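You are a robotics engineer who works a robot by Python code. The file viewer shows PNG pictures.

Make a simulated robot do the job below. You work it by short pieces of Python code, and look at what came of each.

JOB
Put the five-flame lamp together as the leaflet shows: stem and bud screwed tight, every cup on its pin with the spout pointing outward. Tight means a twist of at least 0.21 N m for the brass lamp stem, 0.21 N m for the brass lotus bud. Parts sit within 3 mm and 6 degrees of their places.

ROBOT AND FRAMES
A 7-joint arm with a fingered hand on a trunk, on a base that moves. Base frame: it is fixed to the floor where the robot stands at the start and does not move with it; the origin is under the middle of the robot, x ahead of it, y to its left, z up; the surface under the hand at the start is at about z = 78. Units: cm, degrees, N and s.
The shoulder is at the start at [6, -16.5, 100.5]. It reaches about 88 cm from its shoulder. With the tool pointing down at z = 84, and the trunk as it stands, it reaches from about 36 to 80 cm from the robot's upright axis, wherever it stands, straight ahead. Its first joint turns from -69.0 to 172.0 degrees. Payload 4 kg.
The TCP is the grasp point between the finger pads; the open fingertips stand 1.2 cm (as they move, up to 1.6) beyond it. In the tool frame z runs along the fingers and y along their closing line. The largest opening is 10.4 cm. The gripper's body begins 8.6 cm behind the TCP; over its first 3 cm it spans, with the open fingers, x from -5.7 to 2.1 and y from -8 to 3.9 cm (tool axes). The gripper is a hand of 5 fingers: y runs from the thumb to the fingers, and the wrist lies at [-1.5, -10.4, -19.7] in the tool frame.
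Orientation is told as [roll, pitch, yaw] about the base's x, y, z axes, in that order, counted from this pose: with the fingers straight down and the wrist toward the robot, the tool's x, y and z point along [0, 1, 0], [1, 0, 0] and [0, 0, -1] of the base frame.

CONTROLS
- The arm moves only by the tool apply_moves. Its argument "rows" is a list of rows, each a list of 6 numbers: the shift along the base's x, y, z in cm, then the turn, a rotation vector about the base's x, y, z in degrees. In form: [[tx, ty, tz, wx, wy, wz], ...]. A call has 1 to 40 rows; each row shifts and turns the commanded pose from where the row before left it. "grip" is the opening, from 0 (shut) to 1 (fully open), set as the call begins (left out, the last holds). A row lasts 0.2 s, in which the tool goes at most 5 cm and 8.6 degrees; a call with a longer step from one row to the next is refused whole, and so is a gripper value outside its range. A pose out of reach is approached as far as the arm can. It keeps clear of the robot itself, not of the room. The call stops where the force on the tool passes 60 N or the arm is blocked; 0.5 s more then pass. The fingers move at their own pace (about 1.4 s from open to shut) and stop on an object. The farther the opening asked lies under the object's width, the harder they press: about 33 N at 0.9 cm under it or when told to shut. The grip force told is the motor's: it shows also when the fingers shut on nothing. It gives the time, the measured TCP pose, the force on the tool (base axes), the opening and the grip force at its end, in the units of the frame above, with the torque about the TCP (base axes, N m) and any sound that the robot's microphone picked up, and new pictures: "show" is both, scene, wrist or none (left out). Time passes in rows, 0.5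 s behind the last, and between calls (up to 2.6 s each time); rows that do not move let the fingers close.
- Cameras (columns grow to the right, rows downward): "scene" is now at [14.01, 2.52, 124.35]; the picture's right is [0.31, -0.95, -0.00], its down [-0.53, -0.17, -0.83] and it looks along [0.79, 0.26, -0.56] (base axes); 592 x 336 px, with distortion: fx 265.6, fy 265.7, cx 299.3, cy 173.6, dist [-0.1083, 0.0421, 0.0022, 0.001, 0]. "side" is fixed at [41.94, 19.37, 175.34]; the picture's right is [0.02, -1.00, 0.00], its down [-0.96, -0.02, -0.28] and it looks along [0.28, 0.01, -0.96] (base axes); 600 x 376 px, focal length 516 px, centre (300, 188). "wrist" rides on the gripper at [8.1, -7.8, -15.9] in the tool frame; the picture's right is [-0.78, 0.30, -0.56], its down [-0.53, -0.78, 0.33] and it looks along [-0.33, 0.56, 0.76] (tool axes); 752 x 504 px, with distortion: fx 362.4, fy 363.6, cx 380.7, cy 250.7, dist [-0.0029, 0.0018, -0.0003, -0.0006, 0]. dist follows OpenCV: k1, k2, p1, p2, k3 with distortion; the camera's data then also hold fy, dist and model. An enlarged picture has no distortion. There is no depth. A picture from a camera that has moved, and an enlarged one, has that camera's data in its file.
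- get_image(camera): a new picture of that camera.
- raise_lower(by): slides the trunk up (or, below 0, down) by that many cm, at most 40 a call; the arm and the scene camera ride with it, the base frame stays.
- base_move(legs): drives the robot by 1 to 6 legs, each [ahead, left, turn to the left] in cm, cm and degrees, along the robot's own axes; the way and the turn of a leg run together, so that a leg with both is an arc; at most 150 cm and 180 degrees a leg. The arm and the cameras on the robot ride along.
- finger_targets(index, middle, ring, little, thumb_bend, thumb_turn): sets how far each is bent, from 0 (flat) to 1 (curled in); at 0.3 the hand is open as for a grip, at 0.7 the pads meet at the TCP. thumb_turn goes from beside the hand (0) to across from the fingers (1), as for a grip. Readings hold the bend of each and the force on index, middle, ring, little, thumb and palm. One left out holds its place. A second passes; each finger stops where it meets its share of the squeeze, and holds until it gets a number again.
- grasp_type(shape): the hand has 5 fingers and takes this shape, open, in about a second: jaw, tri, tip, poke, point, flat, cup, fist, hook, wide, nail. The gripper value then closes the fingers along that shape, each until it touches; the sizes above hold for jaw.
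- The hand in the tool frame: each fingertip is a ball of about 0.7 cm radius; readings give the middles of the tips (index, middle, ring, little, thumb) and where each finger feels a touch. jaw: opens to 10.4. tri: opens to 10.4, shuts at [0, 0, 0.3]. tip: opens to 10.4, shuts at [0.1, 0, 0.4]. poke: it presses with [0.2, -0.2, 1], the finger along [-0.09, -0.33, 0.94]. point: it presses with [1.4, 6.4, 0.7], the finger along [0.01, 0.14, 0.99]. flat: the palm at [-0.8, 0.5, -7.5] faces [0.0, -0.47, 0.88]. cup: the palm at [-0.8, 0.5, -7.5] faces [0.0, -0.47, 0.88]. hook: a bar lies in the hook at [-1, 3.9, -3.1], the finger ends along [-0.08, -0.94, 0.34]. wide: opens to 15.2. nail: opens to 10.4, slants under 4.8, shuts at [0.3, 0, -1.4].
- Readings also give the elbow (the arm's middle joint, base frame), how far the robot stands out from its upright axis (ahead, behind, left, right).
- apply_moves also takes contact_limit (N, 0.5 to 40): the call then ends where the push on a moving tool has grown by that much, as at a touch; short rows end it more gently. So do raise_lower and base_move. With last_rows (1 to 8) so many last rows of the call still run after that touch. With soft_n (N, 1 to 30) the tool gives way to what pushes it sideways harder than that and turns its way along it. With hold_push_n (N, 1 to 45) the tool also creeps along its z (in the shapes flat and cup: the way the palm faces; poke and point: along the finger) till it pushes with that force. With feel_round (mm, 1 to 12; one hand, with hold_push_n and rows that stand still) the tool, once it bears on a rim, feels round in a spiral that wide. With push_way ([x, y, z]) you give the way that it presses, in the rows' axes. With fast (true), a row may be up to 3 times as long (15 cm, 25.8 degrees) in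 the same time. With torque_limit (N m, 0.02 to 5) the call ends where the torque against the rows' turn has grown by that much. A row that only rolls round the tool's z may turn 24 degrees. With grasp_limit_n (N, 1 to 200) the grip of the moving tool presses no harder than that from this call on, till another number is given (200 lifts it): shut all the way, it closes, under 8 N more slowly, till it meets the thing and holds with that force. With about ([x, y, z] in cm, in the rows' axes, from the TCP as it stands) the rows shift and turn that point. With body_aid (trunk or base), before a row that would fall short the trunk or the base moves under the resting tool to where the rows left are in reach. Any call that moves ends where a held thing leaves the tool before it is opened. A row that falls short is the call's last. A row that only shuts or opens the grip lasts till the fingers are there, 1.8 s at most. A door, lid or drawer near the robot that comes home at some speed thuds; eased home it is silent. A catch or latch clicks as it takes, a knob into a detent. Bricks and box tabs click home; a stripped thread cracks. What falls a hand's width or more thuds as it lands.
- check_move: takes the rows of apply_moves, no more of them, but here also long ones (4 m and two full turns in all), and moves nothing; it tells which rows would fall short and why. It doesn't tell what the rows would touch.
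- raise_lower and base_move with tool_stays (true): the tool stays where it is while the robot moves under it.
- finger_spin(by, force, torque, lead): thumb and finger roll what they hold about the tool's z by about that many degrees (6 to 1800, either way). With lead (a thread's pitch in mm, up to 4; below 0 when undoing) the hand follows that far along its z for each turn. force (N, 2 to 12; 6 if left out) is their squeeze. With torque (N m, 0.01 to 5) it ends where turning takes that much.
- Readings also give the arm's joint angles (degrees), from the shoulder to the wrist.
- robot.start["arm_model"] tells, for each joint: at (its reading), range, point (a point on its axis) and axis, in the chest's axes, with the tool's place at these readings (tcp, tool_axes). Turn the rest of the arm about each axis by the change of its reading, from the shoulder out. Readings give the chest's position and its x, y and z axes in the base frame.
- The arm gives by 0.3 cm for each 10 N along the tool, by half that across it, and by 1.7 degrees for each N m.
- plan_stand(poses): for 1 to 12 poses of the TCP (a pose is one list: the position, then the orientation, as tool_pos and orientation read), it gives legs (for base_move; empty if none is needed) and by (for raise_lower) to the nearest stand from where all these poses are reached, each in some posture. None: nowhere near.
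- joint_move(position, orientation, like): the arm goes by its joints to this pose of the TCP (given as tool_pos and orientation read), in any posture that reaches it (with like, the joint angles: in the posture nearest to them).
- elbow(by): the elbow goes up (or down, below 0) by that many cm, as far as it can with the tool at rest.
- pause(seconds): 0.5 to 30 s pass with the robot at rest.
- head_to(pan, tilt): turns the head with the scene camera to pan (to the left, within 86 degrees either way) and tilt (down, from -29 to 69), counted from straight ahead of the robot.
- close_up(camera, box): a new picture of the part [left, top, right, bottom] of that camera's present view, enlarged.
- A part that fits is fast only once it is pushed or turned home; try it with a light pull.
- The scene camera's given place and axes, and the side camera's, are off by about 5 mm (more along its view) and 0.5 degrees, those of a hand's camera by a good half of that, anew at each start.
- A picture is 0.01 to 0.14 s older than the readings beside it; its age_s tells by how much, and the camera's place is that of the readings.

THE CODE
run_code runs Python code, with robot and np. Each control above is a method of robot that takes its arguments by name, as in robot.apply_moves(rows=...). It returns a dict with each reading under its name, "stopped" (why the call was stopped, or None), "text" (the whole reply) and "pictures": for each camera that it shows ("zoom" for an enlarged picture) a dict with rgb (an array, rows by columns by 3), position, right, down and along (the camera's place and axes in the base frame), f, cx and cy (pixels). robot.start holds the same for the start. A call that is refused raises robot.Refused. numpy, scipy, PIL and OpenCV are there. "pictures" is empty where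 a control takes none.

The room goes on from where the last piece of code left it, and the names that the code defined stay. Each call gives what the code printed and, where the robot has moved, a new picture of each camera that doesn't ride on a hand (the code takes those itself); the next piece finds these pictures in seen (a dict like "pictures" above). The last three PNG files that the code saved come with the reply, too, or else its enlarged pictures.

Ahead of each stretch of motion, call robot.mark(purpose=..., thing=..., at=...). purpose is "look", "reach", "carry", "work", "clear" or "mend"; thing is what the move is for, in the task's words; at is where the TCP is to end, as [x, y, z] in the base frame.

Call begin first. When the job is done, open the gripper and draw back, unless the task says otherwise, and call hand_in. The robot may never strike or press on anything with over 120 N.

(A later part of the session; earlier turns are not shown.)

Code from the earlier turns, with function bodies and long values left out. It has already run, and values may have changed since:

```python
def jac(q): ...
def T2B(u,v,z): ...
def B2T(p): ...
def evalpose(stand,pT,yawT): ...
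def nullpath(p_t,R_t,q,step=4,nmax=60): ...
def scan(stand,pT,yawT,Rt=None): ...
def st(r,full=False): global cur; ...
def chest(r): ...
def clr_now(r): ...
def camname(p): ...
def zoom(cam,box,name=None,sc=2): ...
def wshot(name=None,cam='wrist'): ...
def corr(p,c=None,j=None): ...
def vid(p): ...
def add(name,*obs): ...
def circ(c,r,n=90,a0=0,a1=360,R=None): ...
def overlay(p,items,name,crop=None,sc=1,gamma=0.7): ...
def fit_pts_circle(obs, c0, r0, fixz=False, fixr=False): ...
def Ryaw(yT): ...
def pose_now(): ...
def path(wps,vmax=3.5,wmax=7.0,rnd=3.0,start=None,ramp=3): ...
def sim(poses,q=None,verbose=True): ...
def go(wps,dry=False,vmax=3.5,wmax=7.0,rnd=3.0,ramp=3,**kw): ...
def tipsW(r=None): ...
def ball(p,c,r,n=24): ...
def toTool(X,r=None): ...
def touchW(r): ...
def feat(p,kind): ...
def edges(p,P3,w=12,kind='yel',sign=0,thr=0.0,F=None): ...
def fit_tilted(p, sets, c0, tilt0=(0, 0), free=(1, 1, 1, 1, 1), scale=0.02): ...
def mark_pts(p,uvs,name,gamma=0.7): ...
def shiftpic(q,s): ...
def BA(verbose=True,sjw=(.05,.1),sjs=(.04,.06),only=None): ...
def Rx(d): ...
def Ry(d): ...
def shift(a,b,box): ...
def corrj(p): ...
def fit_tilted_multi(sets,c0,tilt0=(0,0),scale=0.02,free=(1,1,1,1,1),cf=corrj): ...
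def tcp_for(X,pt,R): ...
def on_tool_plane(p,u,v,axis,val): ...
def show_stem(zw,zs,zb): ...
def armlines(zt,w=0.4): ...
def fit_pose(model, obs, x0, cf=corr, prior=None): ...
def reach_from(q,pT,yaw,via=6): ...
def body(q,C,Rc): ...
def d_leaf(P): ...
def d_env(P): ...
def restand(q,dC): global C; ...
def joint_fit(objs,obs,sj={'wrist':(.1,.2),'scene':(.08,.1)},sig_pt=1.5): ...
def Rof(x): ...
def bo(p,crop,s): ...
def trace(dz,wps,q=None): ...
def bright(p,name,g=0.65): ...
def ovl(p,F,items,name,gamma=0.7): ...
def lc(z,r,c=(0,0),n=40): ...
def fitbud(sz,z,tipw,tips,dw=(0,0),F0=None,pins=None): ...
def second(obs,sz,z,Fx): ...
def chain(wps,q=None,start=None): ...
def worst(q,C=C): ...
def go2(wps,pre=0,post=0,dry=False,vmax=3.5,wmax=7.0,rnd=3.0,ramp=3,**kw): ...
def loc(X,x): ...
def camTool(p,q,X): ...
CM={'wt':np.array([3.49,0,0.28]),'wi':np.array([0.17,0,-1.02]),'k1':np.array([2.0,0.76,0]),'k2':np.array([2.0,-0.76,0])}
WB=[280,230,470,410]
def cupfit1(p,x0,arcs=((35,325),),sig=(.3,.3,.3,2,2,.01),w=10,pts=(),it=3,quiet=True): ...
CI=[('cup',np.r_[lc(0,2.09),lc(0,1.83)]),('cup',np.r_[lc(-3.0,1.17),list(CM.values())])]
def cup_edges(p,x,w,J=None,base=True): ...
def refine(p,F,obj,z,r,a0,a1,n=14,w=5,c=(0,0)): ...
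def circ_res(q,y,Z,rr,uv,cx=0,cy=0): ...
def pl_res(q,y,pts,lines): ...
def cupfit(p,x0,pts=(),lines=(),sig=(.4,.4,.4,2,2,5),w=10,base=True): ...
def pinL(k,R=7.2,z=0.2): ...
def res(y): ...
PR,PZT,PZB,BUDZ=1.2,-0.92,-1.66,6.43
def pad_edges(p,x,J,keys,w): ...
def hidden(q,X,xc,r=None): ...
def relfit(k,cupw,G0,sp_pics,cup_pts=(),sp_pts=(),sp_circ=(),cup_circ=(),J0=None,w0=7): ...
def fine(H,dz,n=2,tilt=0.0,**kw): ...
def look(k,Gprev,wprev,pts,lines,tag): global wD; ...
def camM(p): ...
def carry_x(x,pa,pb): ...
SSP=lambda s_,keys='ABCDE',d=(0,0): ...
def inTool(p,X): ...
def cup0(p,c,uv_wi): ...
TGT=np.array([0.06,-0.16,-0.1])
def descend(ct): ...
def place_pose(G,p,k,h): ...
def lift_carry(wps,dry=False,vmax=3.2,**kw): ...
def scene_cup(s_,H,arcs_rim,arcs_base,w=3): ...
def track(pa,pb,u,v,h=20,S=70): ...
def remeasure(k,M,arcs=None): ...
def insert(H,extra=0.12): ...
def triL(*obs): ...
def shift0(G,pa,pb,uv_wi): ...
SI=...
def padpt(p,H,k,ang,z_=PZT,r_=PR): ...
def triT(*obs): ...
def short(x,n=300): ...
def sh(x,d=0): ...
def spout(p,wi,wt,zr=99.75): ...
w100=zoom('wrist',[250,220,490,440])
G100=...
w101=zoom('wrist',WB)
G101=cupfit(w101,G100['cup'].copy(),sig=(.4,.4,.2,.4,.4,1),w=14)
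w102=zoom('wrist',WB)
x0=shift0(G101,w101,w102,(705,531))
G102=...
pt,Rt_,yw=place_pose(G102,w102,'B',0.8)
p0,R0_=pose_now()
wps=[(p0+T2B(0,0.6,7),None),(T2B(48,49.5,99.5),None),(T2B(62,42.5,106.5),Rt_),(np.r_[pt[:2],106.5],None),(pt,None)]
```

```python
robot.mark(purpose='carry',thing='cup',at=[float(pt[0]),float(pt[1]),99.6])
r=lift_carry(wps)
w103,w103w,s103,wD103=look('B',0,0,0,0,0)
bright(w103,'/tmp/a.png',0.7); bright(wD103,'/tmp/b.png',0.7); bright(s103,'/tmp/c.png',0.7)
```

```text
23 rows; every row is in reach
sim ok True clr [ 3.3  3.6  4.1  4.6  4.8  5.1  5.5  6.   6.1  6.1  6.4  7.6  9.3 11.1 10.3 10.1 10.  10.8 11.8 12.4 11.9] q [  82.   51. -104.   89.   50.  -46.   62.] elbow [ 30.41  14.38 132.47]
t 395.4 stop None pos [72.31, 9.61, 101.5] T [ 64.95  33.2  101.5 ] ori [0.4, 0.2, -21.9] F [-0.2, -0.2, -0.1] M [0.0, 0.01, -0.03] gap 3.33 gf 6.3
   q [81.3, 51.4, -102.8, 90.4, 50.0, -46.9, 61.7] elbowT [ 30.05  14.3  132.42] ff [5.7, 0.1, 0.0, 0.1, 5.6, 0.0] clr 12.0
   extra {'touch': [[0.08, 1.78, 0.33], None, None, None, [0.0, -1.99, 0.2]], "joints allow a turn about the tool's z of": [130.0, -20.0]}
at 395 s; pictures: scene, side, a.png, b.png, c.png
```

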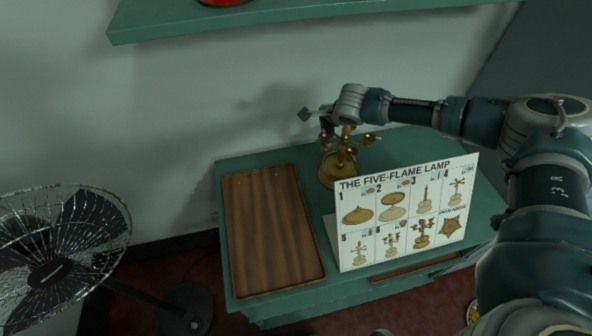

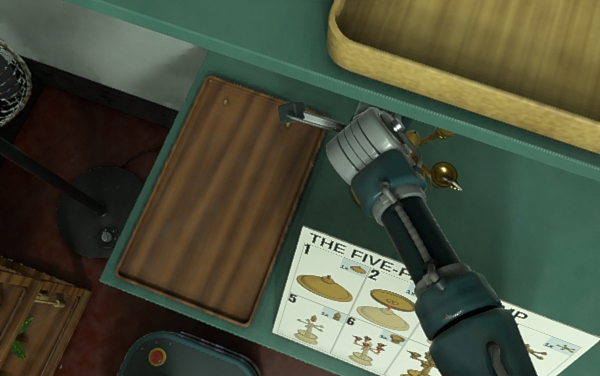

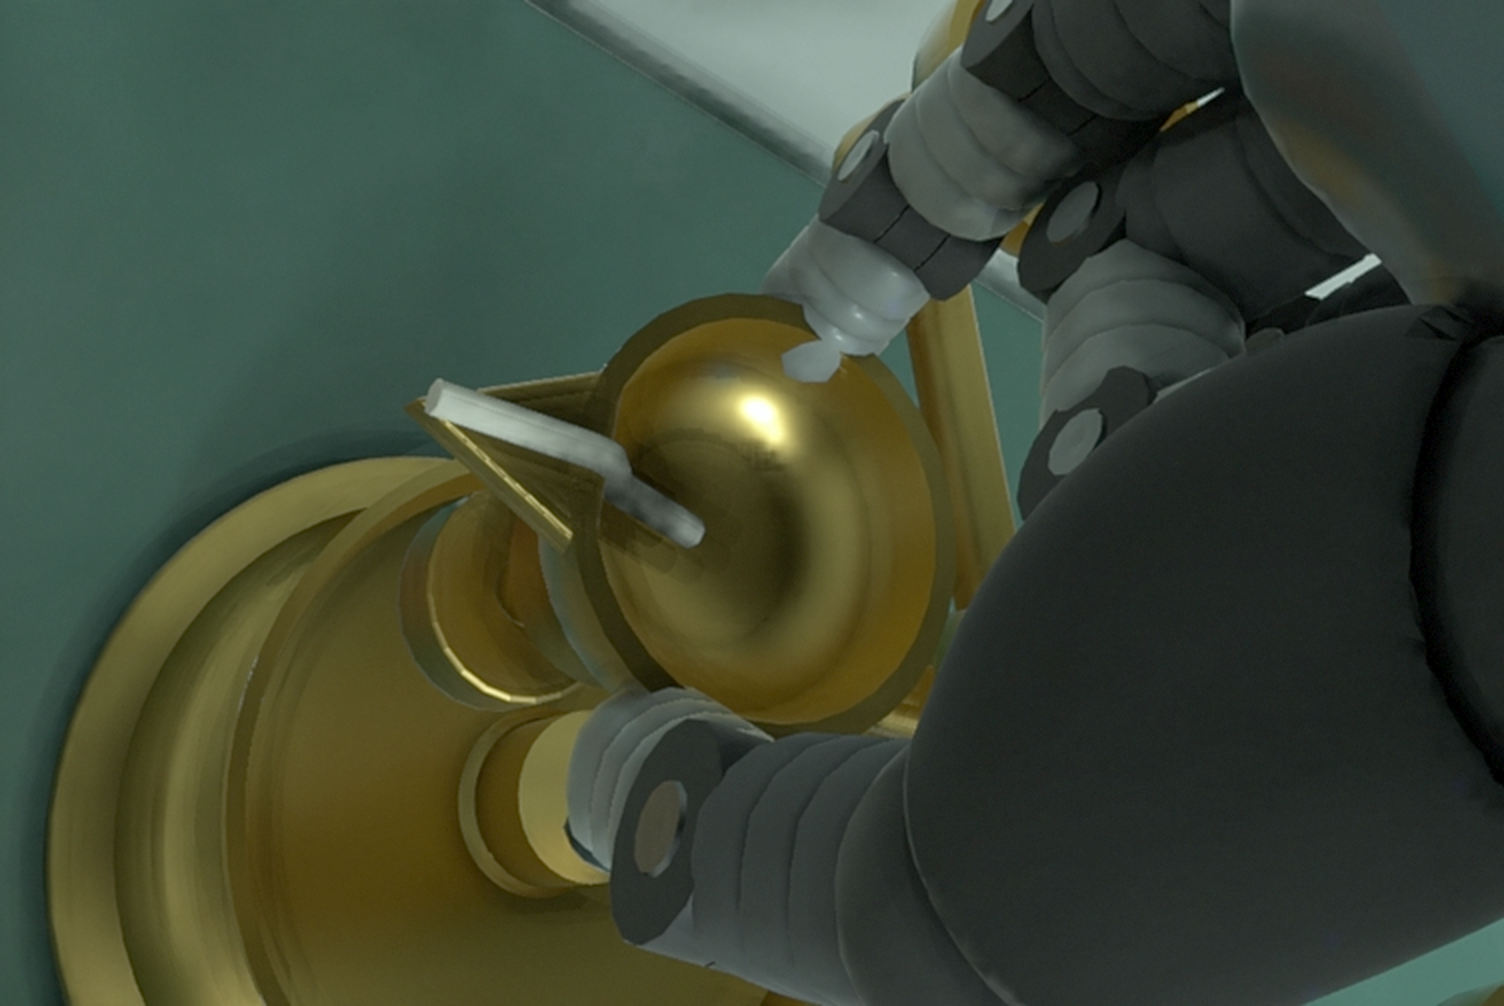

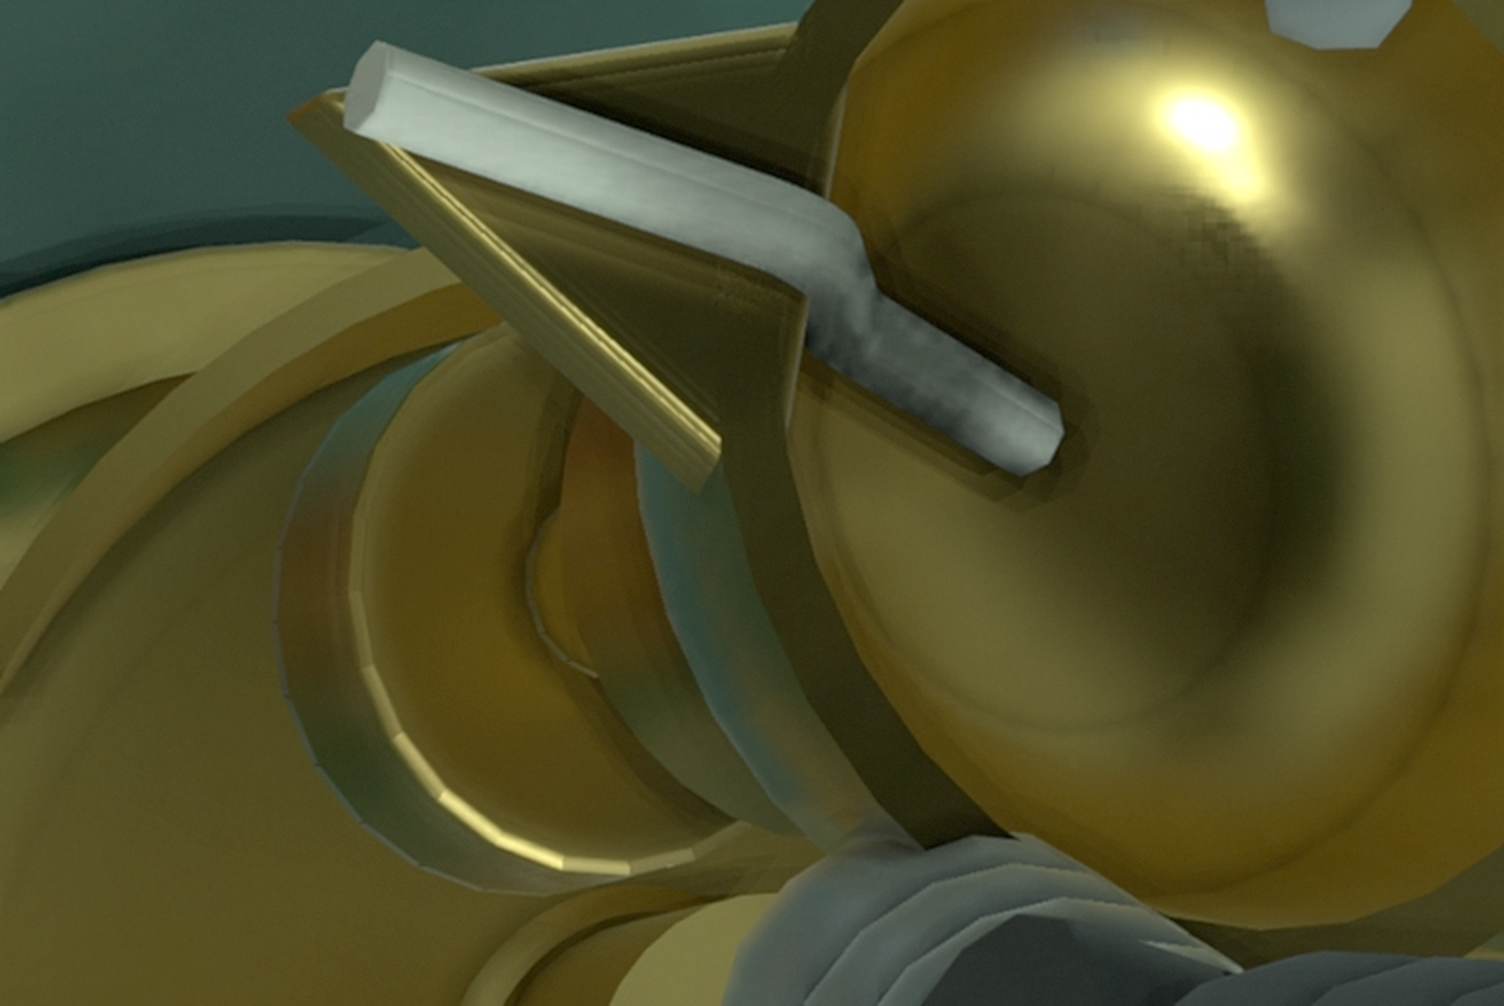

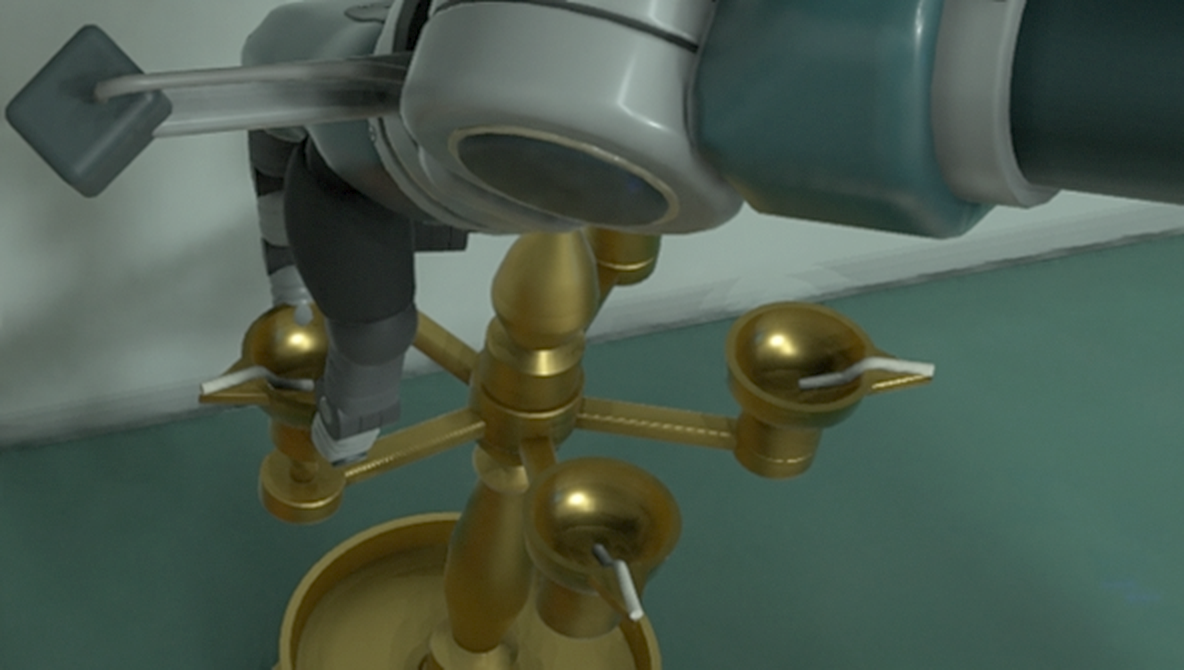

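```python
sB103=zoom('scene',[312,130,344,156]); bright(sB103,'/tmp/c.png',0.7)
x0=shift0(G102,w102,w103,(700,531))
G103=cupfit(w103,x0,pts=[(CM['wi'],700,531),(CM['wt'],436,398),(CM['k1'],571,533),(CM['k2'],600,374)],w=7)
Bt=[(505,325),(455,347),(410,385),(375,445),(353,540),(350,600),(362,668),(393,738),(438,800),(495,845),(560,870),(628,875),(692,860)]
Bb=[(400,368),(345,410),(303,470),(279,545),(274,620),(285,695),(315,765),(362,825),(418,866),(485,890)]
Bs5=[(582,400),(565,460),(560,520),(568,590),(597,677),(640,745),(690,795),(745,824)]
H103=relfit('B',w103,G103,[(s103,'BD')],cup_pts=[(s103,CM['wt'],203,388)],
  sp_circ=[(wD103,PZT,PR,Bt,'B'),(wD103,PZB,PR,Bb,'B')],cup_circ=[(wD103,-3.0,1.17,Bs5)],w0=6)
ovl(wD103,H103,CI+SI,'/tmp/a.png'); ovl(sB103,H103,CI+SI,'/tmp/b.png')
```

```text
cup [ 71.91   9.72 101.88  -0.09   0.15  81.16] n 66 inl 65 base 10 | tool rim [-0.04 -0.42 -0.38] bottom [-0.07 -0.41  2.62] o 103.1 ptres [-3.1  0.   1.1 -0.1  0.8  3.9  0.2 -0.2]
res [(66, 0.6), (8, 0.5), (2, 1.1), (8, 0.4), (13, 0.6), (10, 0.5), (45, 0.4), (96, 0.2)]
sp [71.2   2.68 97.66 -0.05  0.14  9.3 ] cup [ 72.18   9.8  101.6   -0.12  -0.04  81.52]
bottom - pin top [-0.11 -0.01  0.75] +- [0.02 0.04 0.1 ] tilt [-0.07 -0.18] yaw err 0.2
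at 395 s; pictures: c.png, a.png, b.png
```

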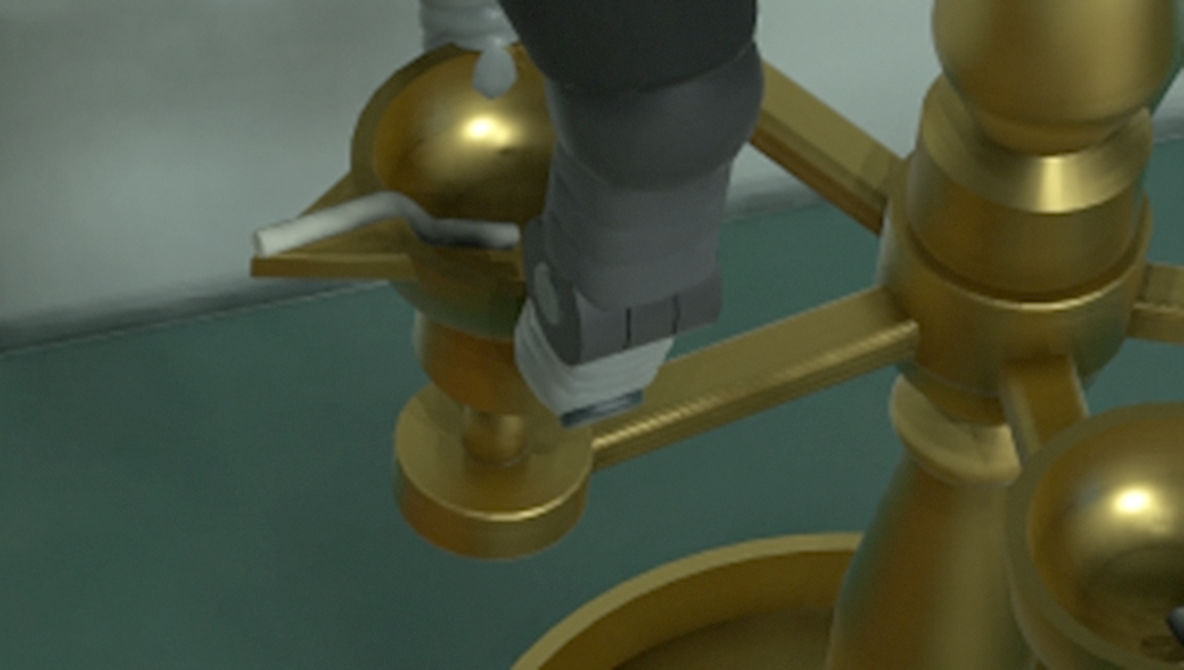

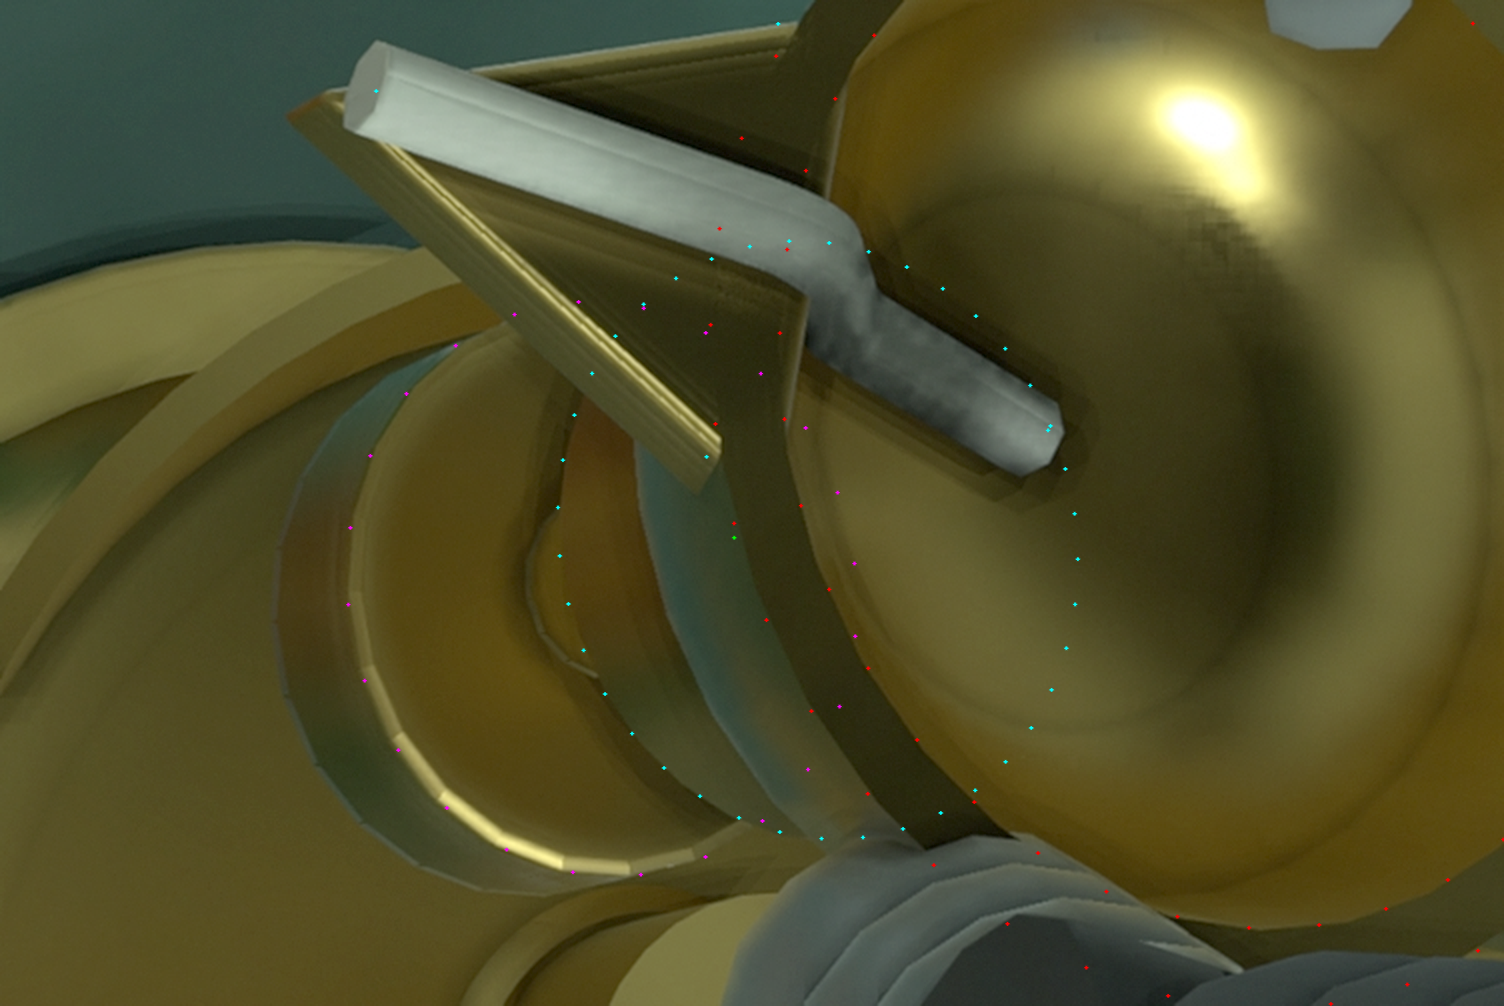

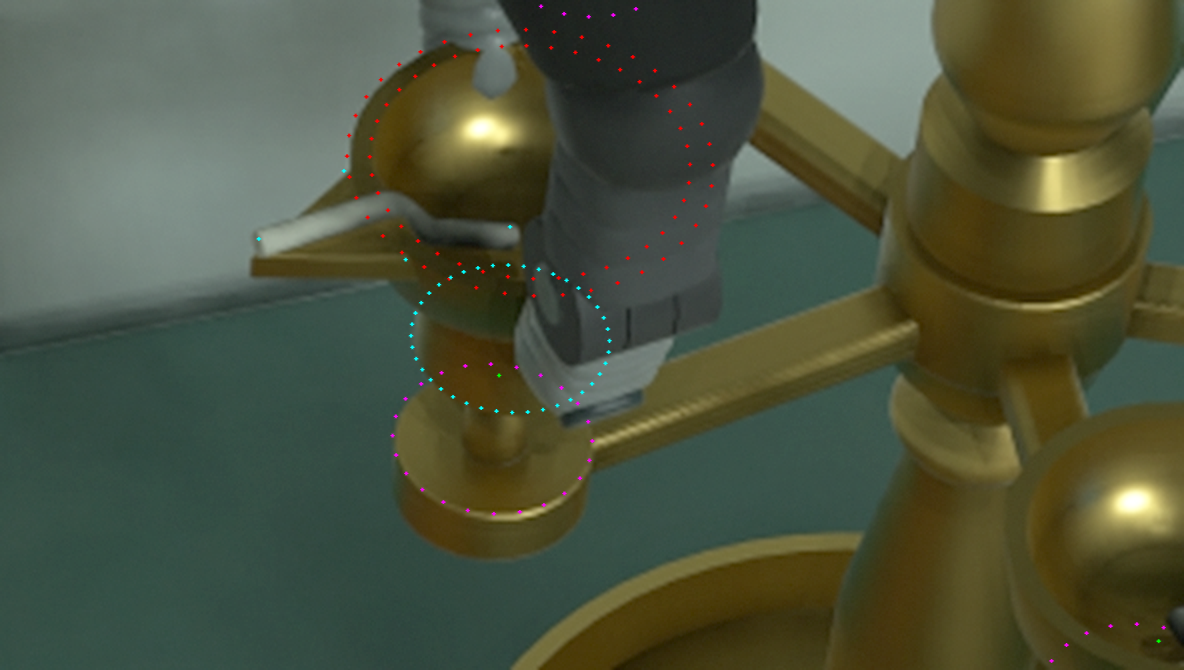

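```python
H103=relfit('B',w103,G103,[(sB103,'B'),(s103,'D')],cup_pts=[(sB103,CM['wt'],259,242),(sB103,CM['wi'],514,234)],
  sp_circ=[(wD103,PZT,PR,Bt,'B'),(wD103,PZB,PR,Bb,'B')],
  cup_circ=[(wD103,-3.0,1.17,Bs5),(sB103,0,2.09,[(352,160),(357,125),(375,92),(405,66),(440,48)]),(sB103,0,1.83,[(374,155),(382,120),(405,88),(440,66)]),(sB103,-3.0,1.17,[(415,345),(422,372),(440,392),(465,406),(500,413)])],w0=6)
ovl(wD103,H103,CI+SI,'/tmp/a.png'); ovl(sB103,H103,CI+SI,'/tmp/b.png')
```

```text
res [(66, 0.6), (8, 0.5), (2, 0.7), (2, 2.3), (8, 0.4), (5, 0.3), (4, 0.5), (5, 0.8), (13, 0.6), (10, 0.5), (22, 0.2), (24, 0.6), (96, 0.2)]
sp [71.2   2.68 97.66 -0.08  0.14  9.35] cup [ 72.17   9.78 101.58  -0.08  -0.04  81.2 ]
bottom - pin top [-0.11 -0.02  0.74] +- [0.02 0.02 0.04] tilt [-0.   -0.18] yaw err -0.1
at 395 s; pictures: a.png, b.png
```

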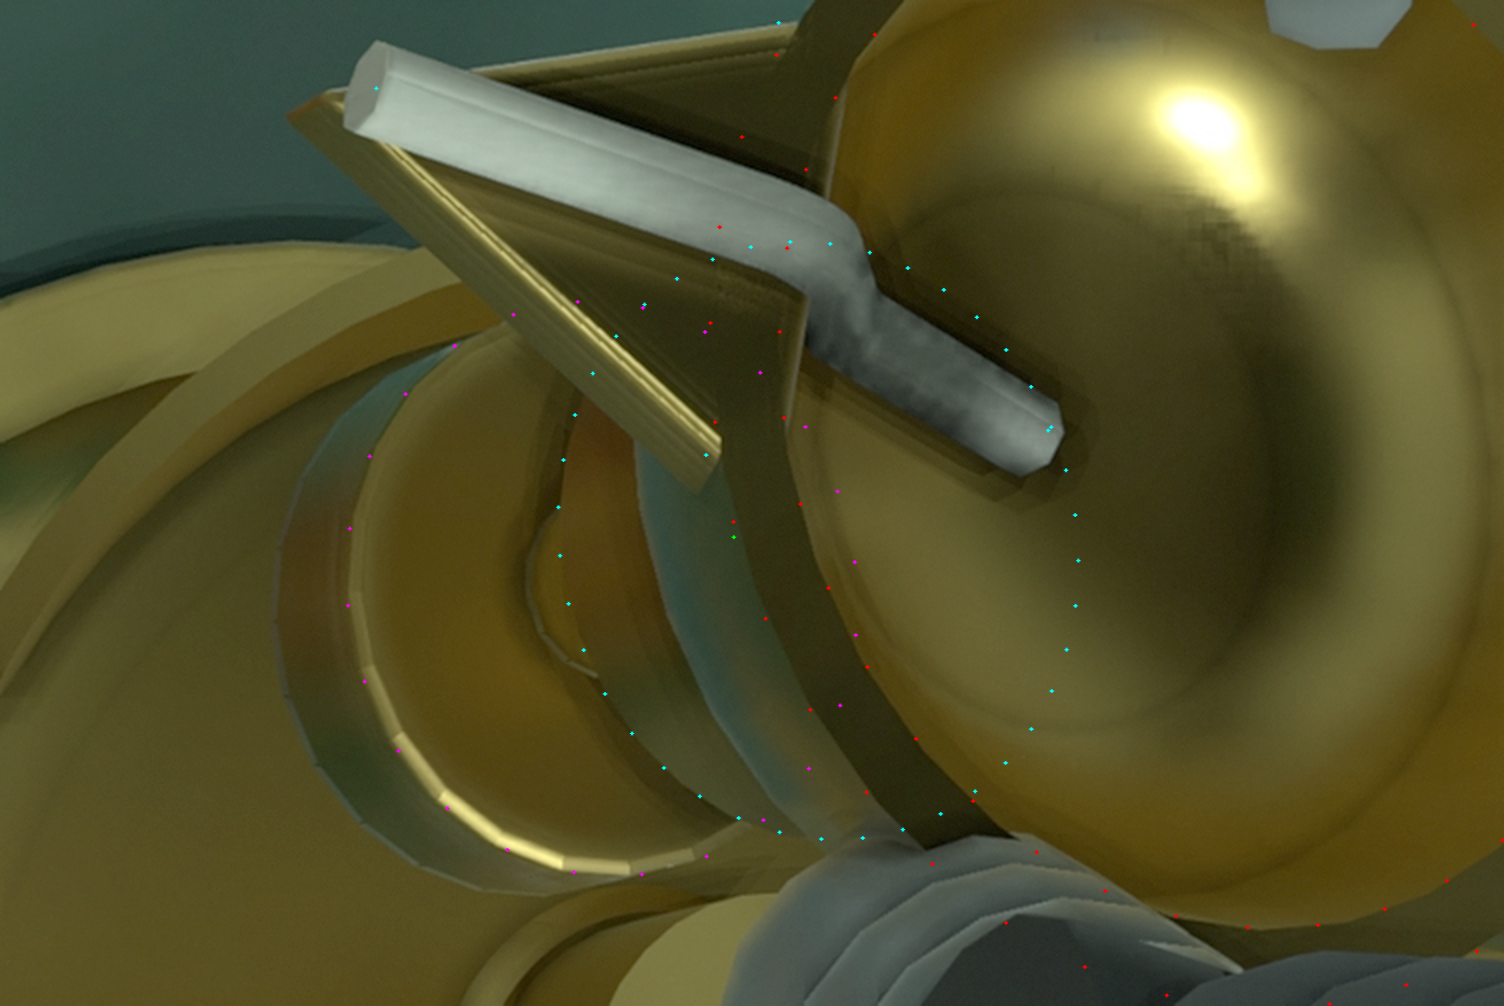

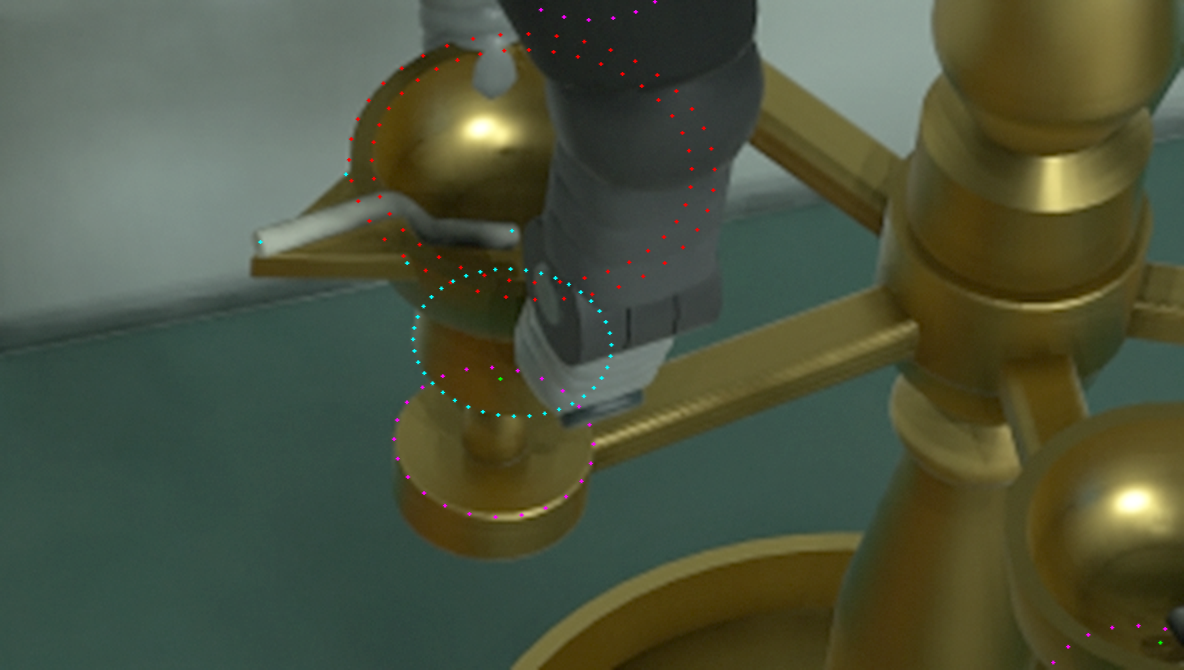

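```python
wD104=zoom('wrist',[305,295,385,365])
print(wD104['position']-wD103['position'], w103['position']-wD103['position'])
for uv in ((440,797),(560,865),(370,90),(1050,440),(400,740)): print(uv,track(wD103,wD104,*uv))
```

```text
[0. 0. 0.] [0. 0. 0.]
(440, 797) (440.29229387640953, 796.8941828384995)
(560, 865) (559.6251220107079, 864.9969427273609)
(370, 90) (370.258591234684, 93.3618024289608)
(1050, 440) (1049.6158155202866, 439.7696326971054)
(400, 740) (400.1058429032564, 740.1123315319419)
at 395 s; pictures: 527_zoom.png
```

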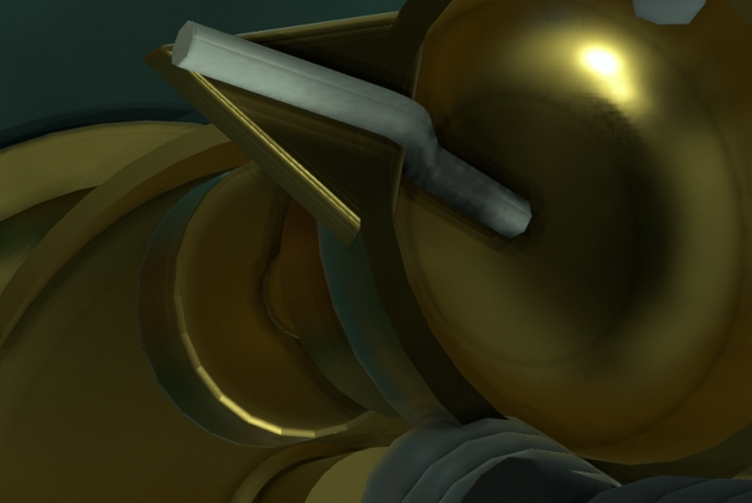

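```python
H=H103
r=fine(H,-0.54,contact_limit=3)
w105,w105w,s105,wD105=look('B',0,0,0,0,0); sB105=zoom('scene',[312,130,344,156])
bright(w105,'/tmp/a.png',0.7); bright(wD105,'/tmp/b.png',0.7); bright(sB105,'/tmp/c.png',0.7)
```

```text
t 396.2 stop None pos [72.37, 9.75, 100.91] T [ 64.96  33.35 100.91] ori [0.4, 0.2, -21.9] F [0.2, 0.1, -0.8] M [0.0, 0.01, -0.01] gap 3.33 gf 6.6
   q [80.6, 51.0, -102.8, 89.8, 49.5, -46.5, 62.1] elbowT [ 30.15  14.41 132.12] ff [5.7, 0.0, 0.1, 0.0, 5.7, 0.0] clr 11.7
   extra {'touch': [[0.14, 1.77, 0.33], None, None, None, [0.01, -1.95, 0.19]], "joints allow a turn about the tool's z of": [130.0, -20.0]}
at 396 s; pictures: scene, side, a.png, b.png, c.png
```

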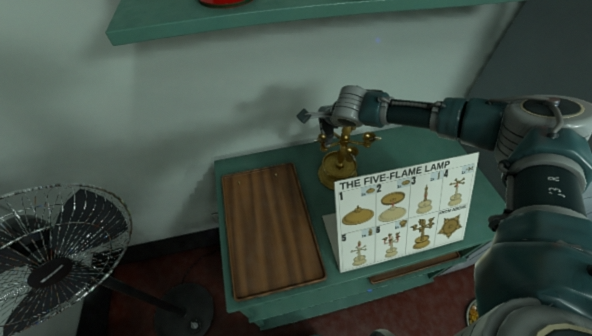

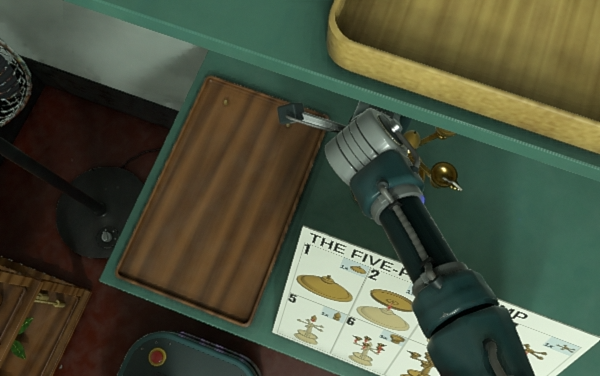

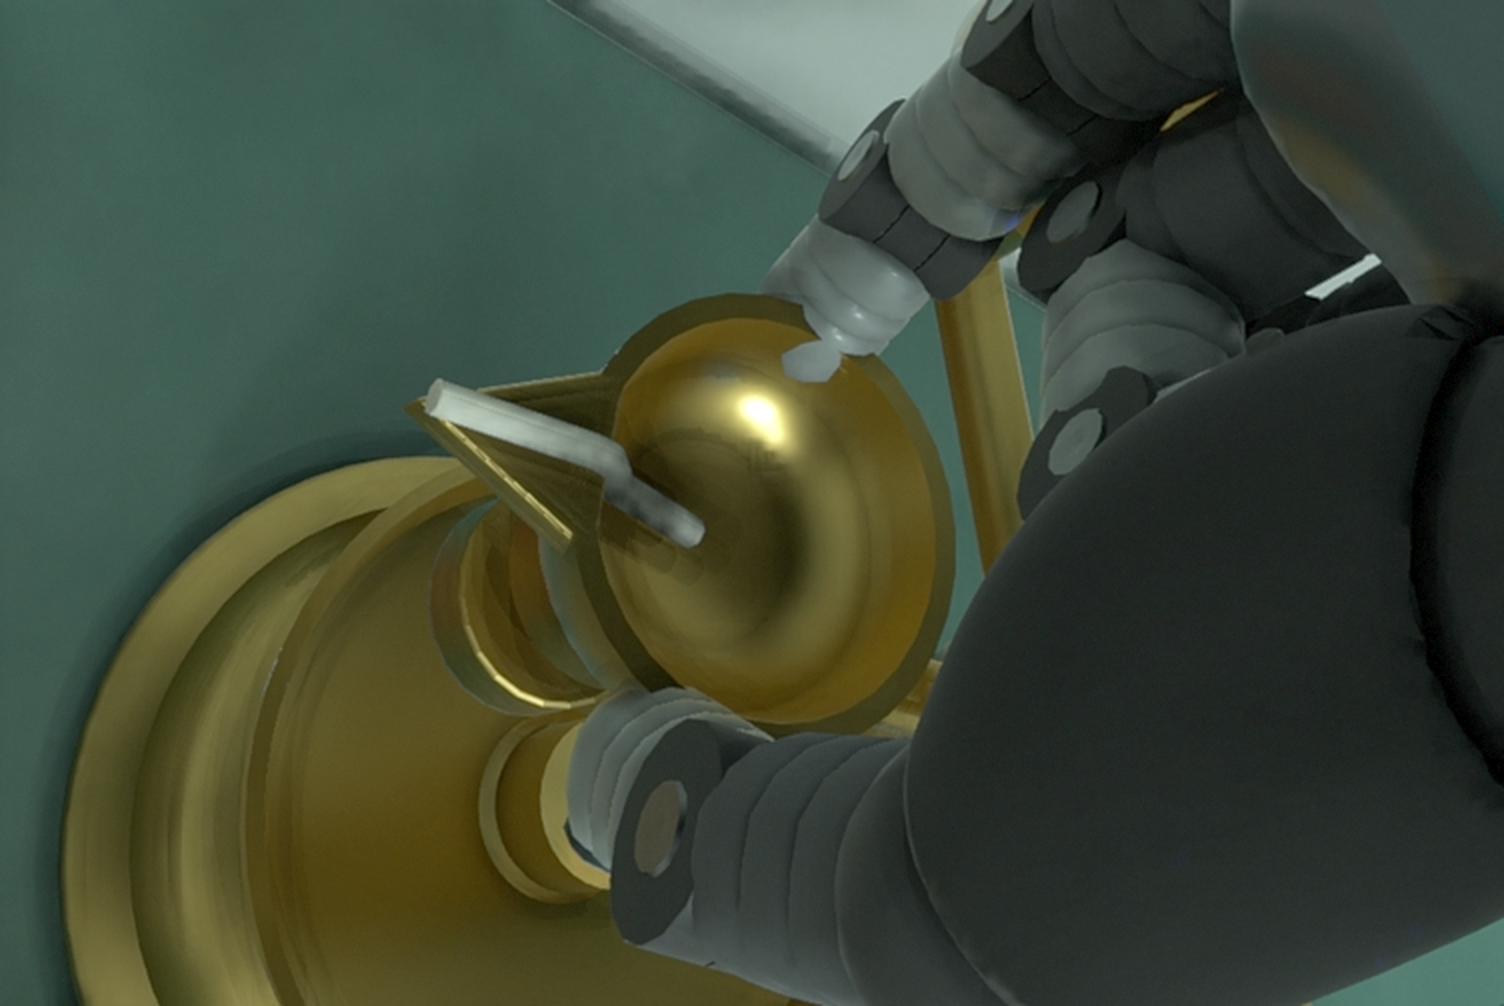

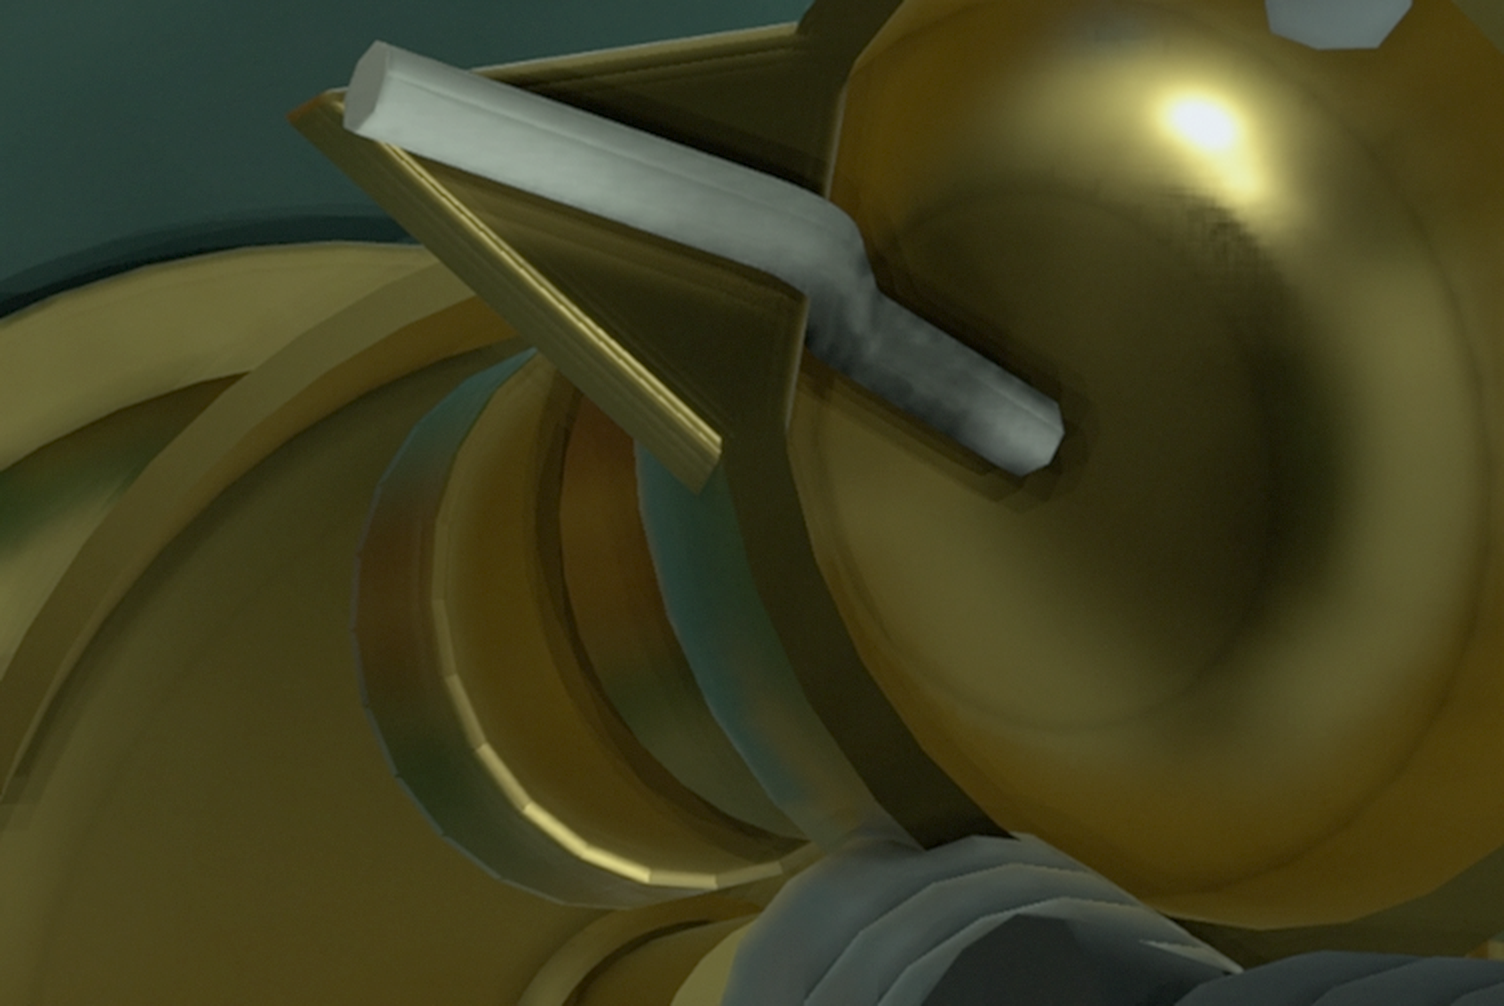

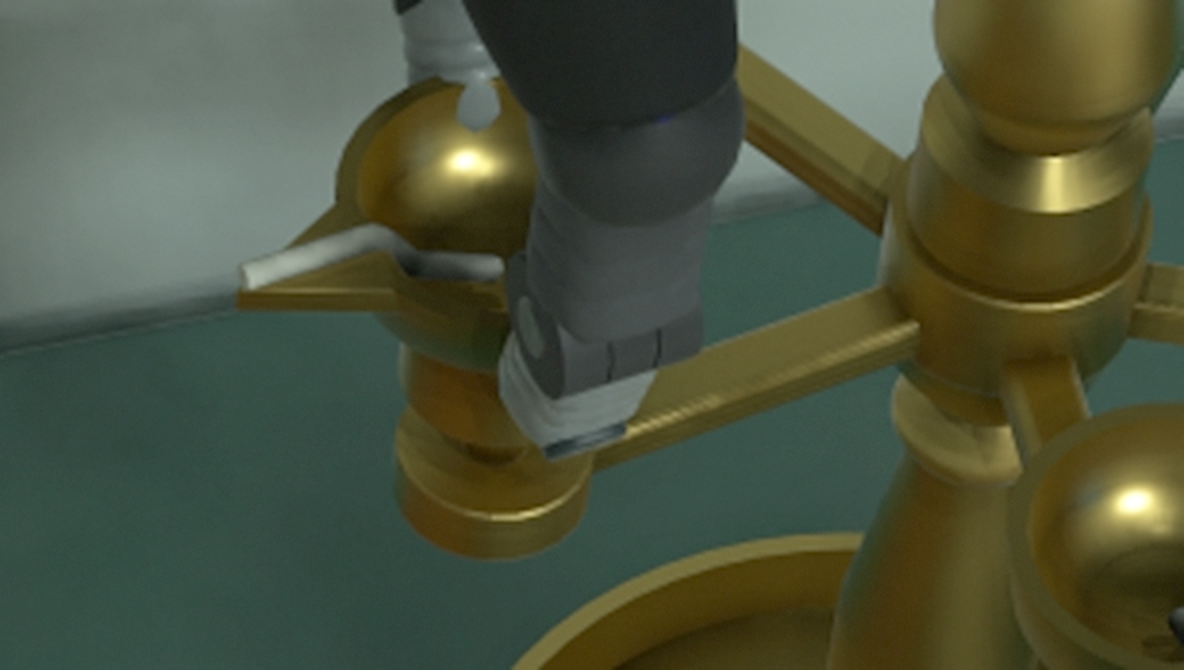

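```python
G105=cupfit(w105,carry_x(G103['cup'],w103,w105),pts=[(CM['wi'],700,531),(CM['wt'],436,398),(CM['k1'],571,533),(CM['k2'],600,374)],w=6)
Bt=[(535,352),(490,392),(457,452),(435,540),(433,602),(444,678),(476,750),(522,812),(582,857),(647,882),(716,888),(780,875)]
Bb=[(470,380),(418,422),(378,485),(356,560),(352,632),(363,705),(395,777),(443,838),(500,880),(568,904)]
du,dv=np.array(track(sB103,sB105,262,243))-[262,243]; print(du,dv)
sf=lambda U:[(u+du,v+dv) for u,v in U]
H105=relfit('B',w105,G105,[(sB105,'B'),(s105,'D')],cup_pts=[(sB105,CM['wt'],259+du,242+dv),(sB105,CM['wi'],514+du,234+dv)],
  sp_circ=[(wD105,PZT,PR,Bt,'B'),(wD105,PZB,PR,Bb,'B')],
  cup_circ=[(wD105,-3.0,1.17,Bs5),(sB105,0,2.09,sf([(352,160),(357,125),(375,92),(405,66),(440,48)])),(sB105,0,1.83,sf([(374,155),(382,120),(405,88),(440,66)])),(sB105,-3.0,1.17,sf([(415,345),(422,372),(440,392),(465,406),(500,413)]))],w0=6)
ovl(wD105,H105,CI+SI,'/tmp/a.png'); ovl(sB105,H105,CI+SI,'/tmp/b.png')
```

```text
cup [ 72.22   9.87 101.2    0.16   0.08  81.12] n 68 inl 67 base 11 | tool rim [ 0.05 -0.18 -0.29] bottom [ 0.04 -0.18  2.71] o 103.0 ptres [-3.2  0.   1.2 -0.1  0.7  3.8  0.2 -0.1]
-15.616137057542801 32.81440615653992
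res [(68, 0.5), (8, 0.4), (2, 0.7), (2, 2.6), (8, 0.3), (5, 0.2), (4, 0.7), (5, 1.0), (12, 0.4), (10, 0.5), (17, 0.2), (26, 0.5), (96, 0.2)]
sp [71.21  2.68 97.66 -0.07  0.15  9.33] cup [ 72.31   9.87 100.97  -0.02   0.1   81.12]
bottom - pin top [0.01 0.07 0.13] +- [0.02 0.02 0.03] tilt [ 0.06 -0.05] yaw err -0.2
at 396 s; pictures: a.png, b.png
```

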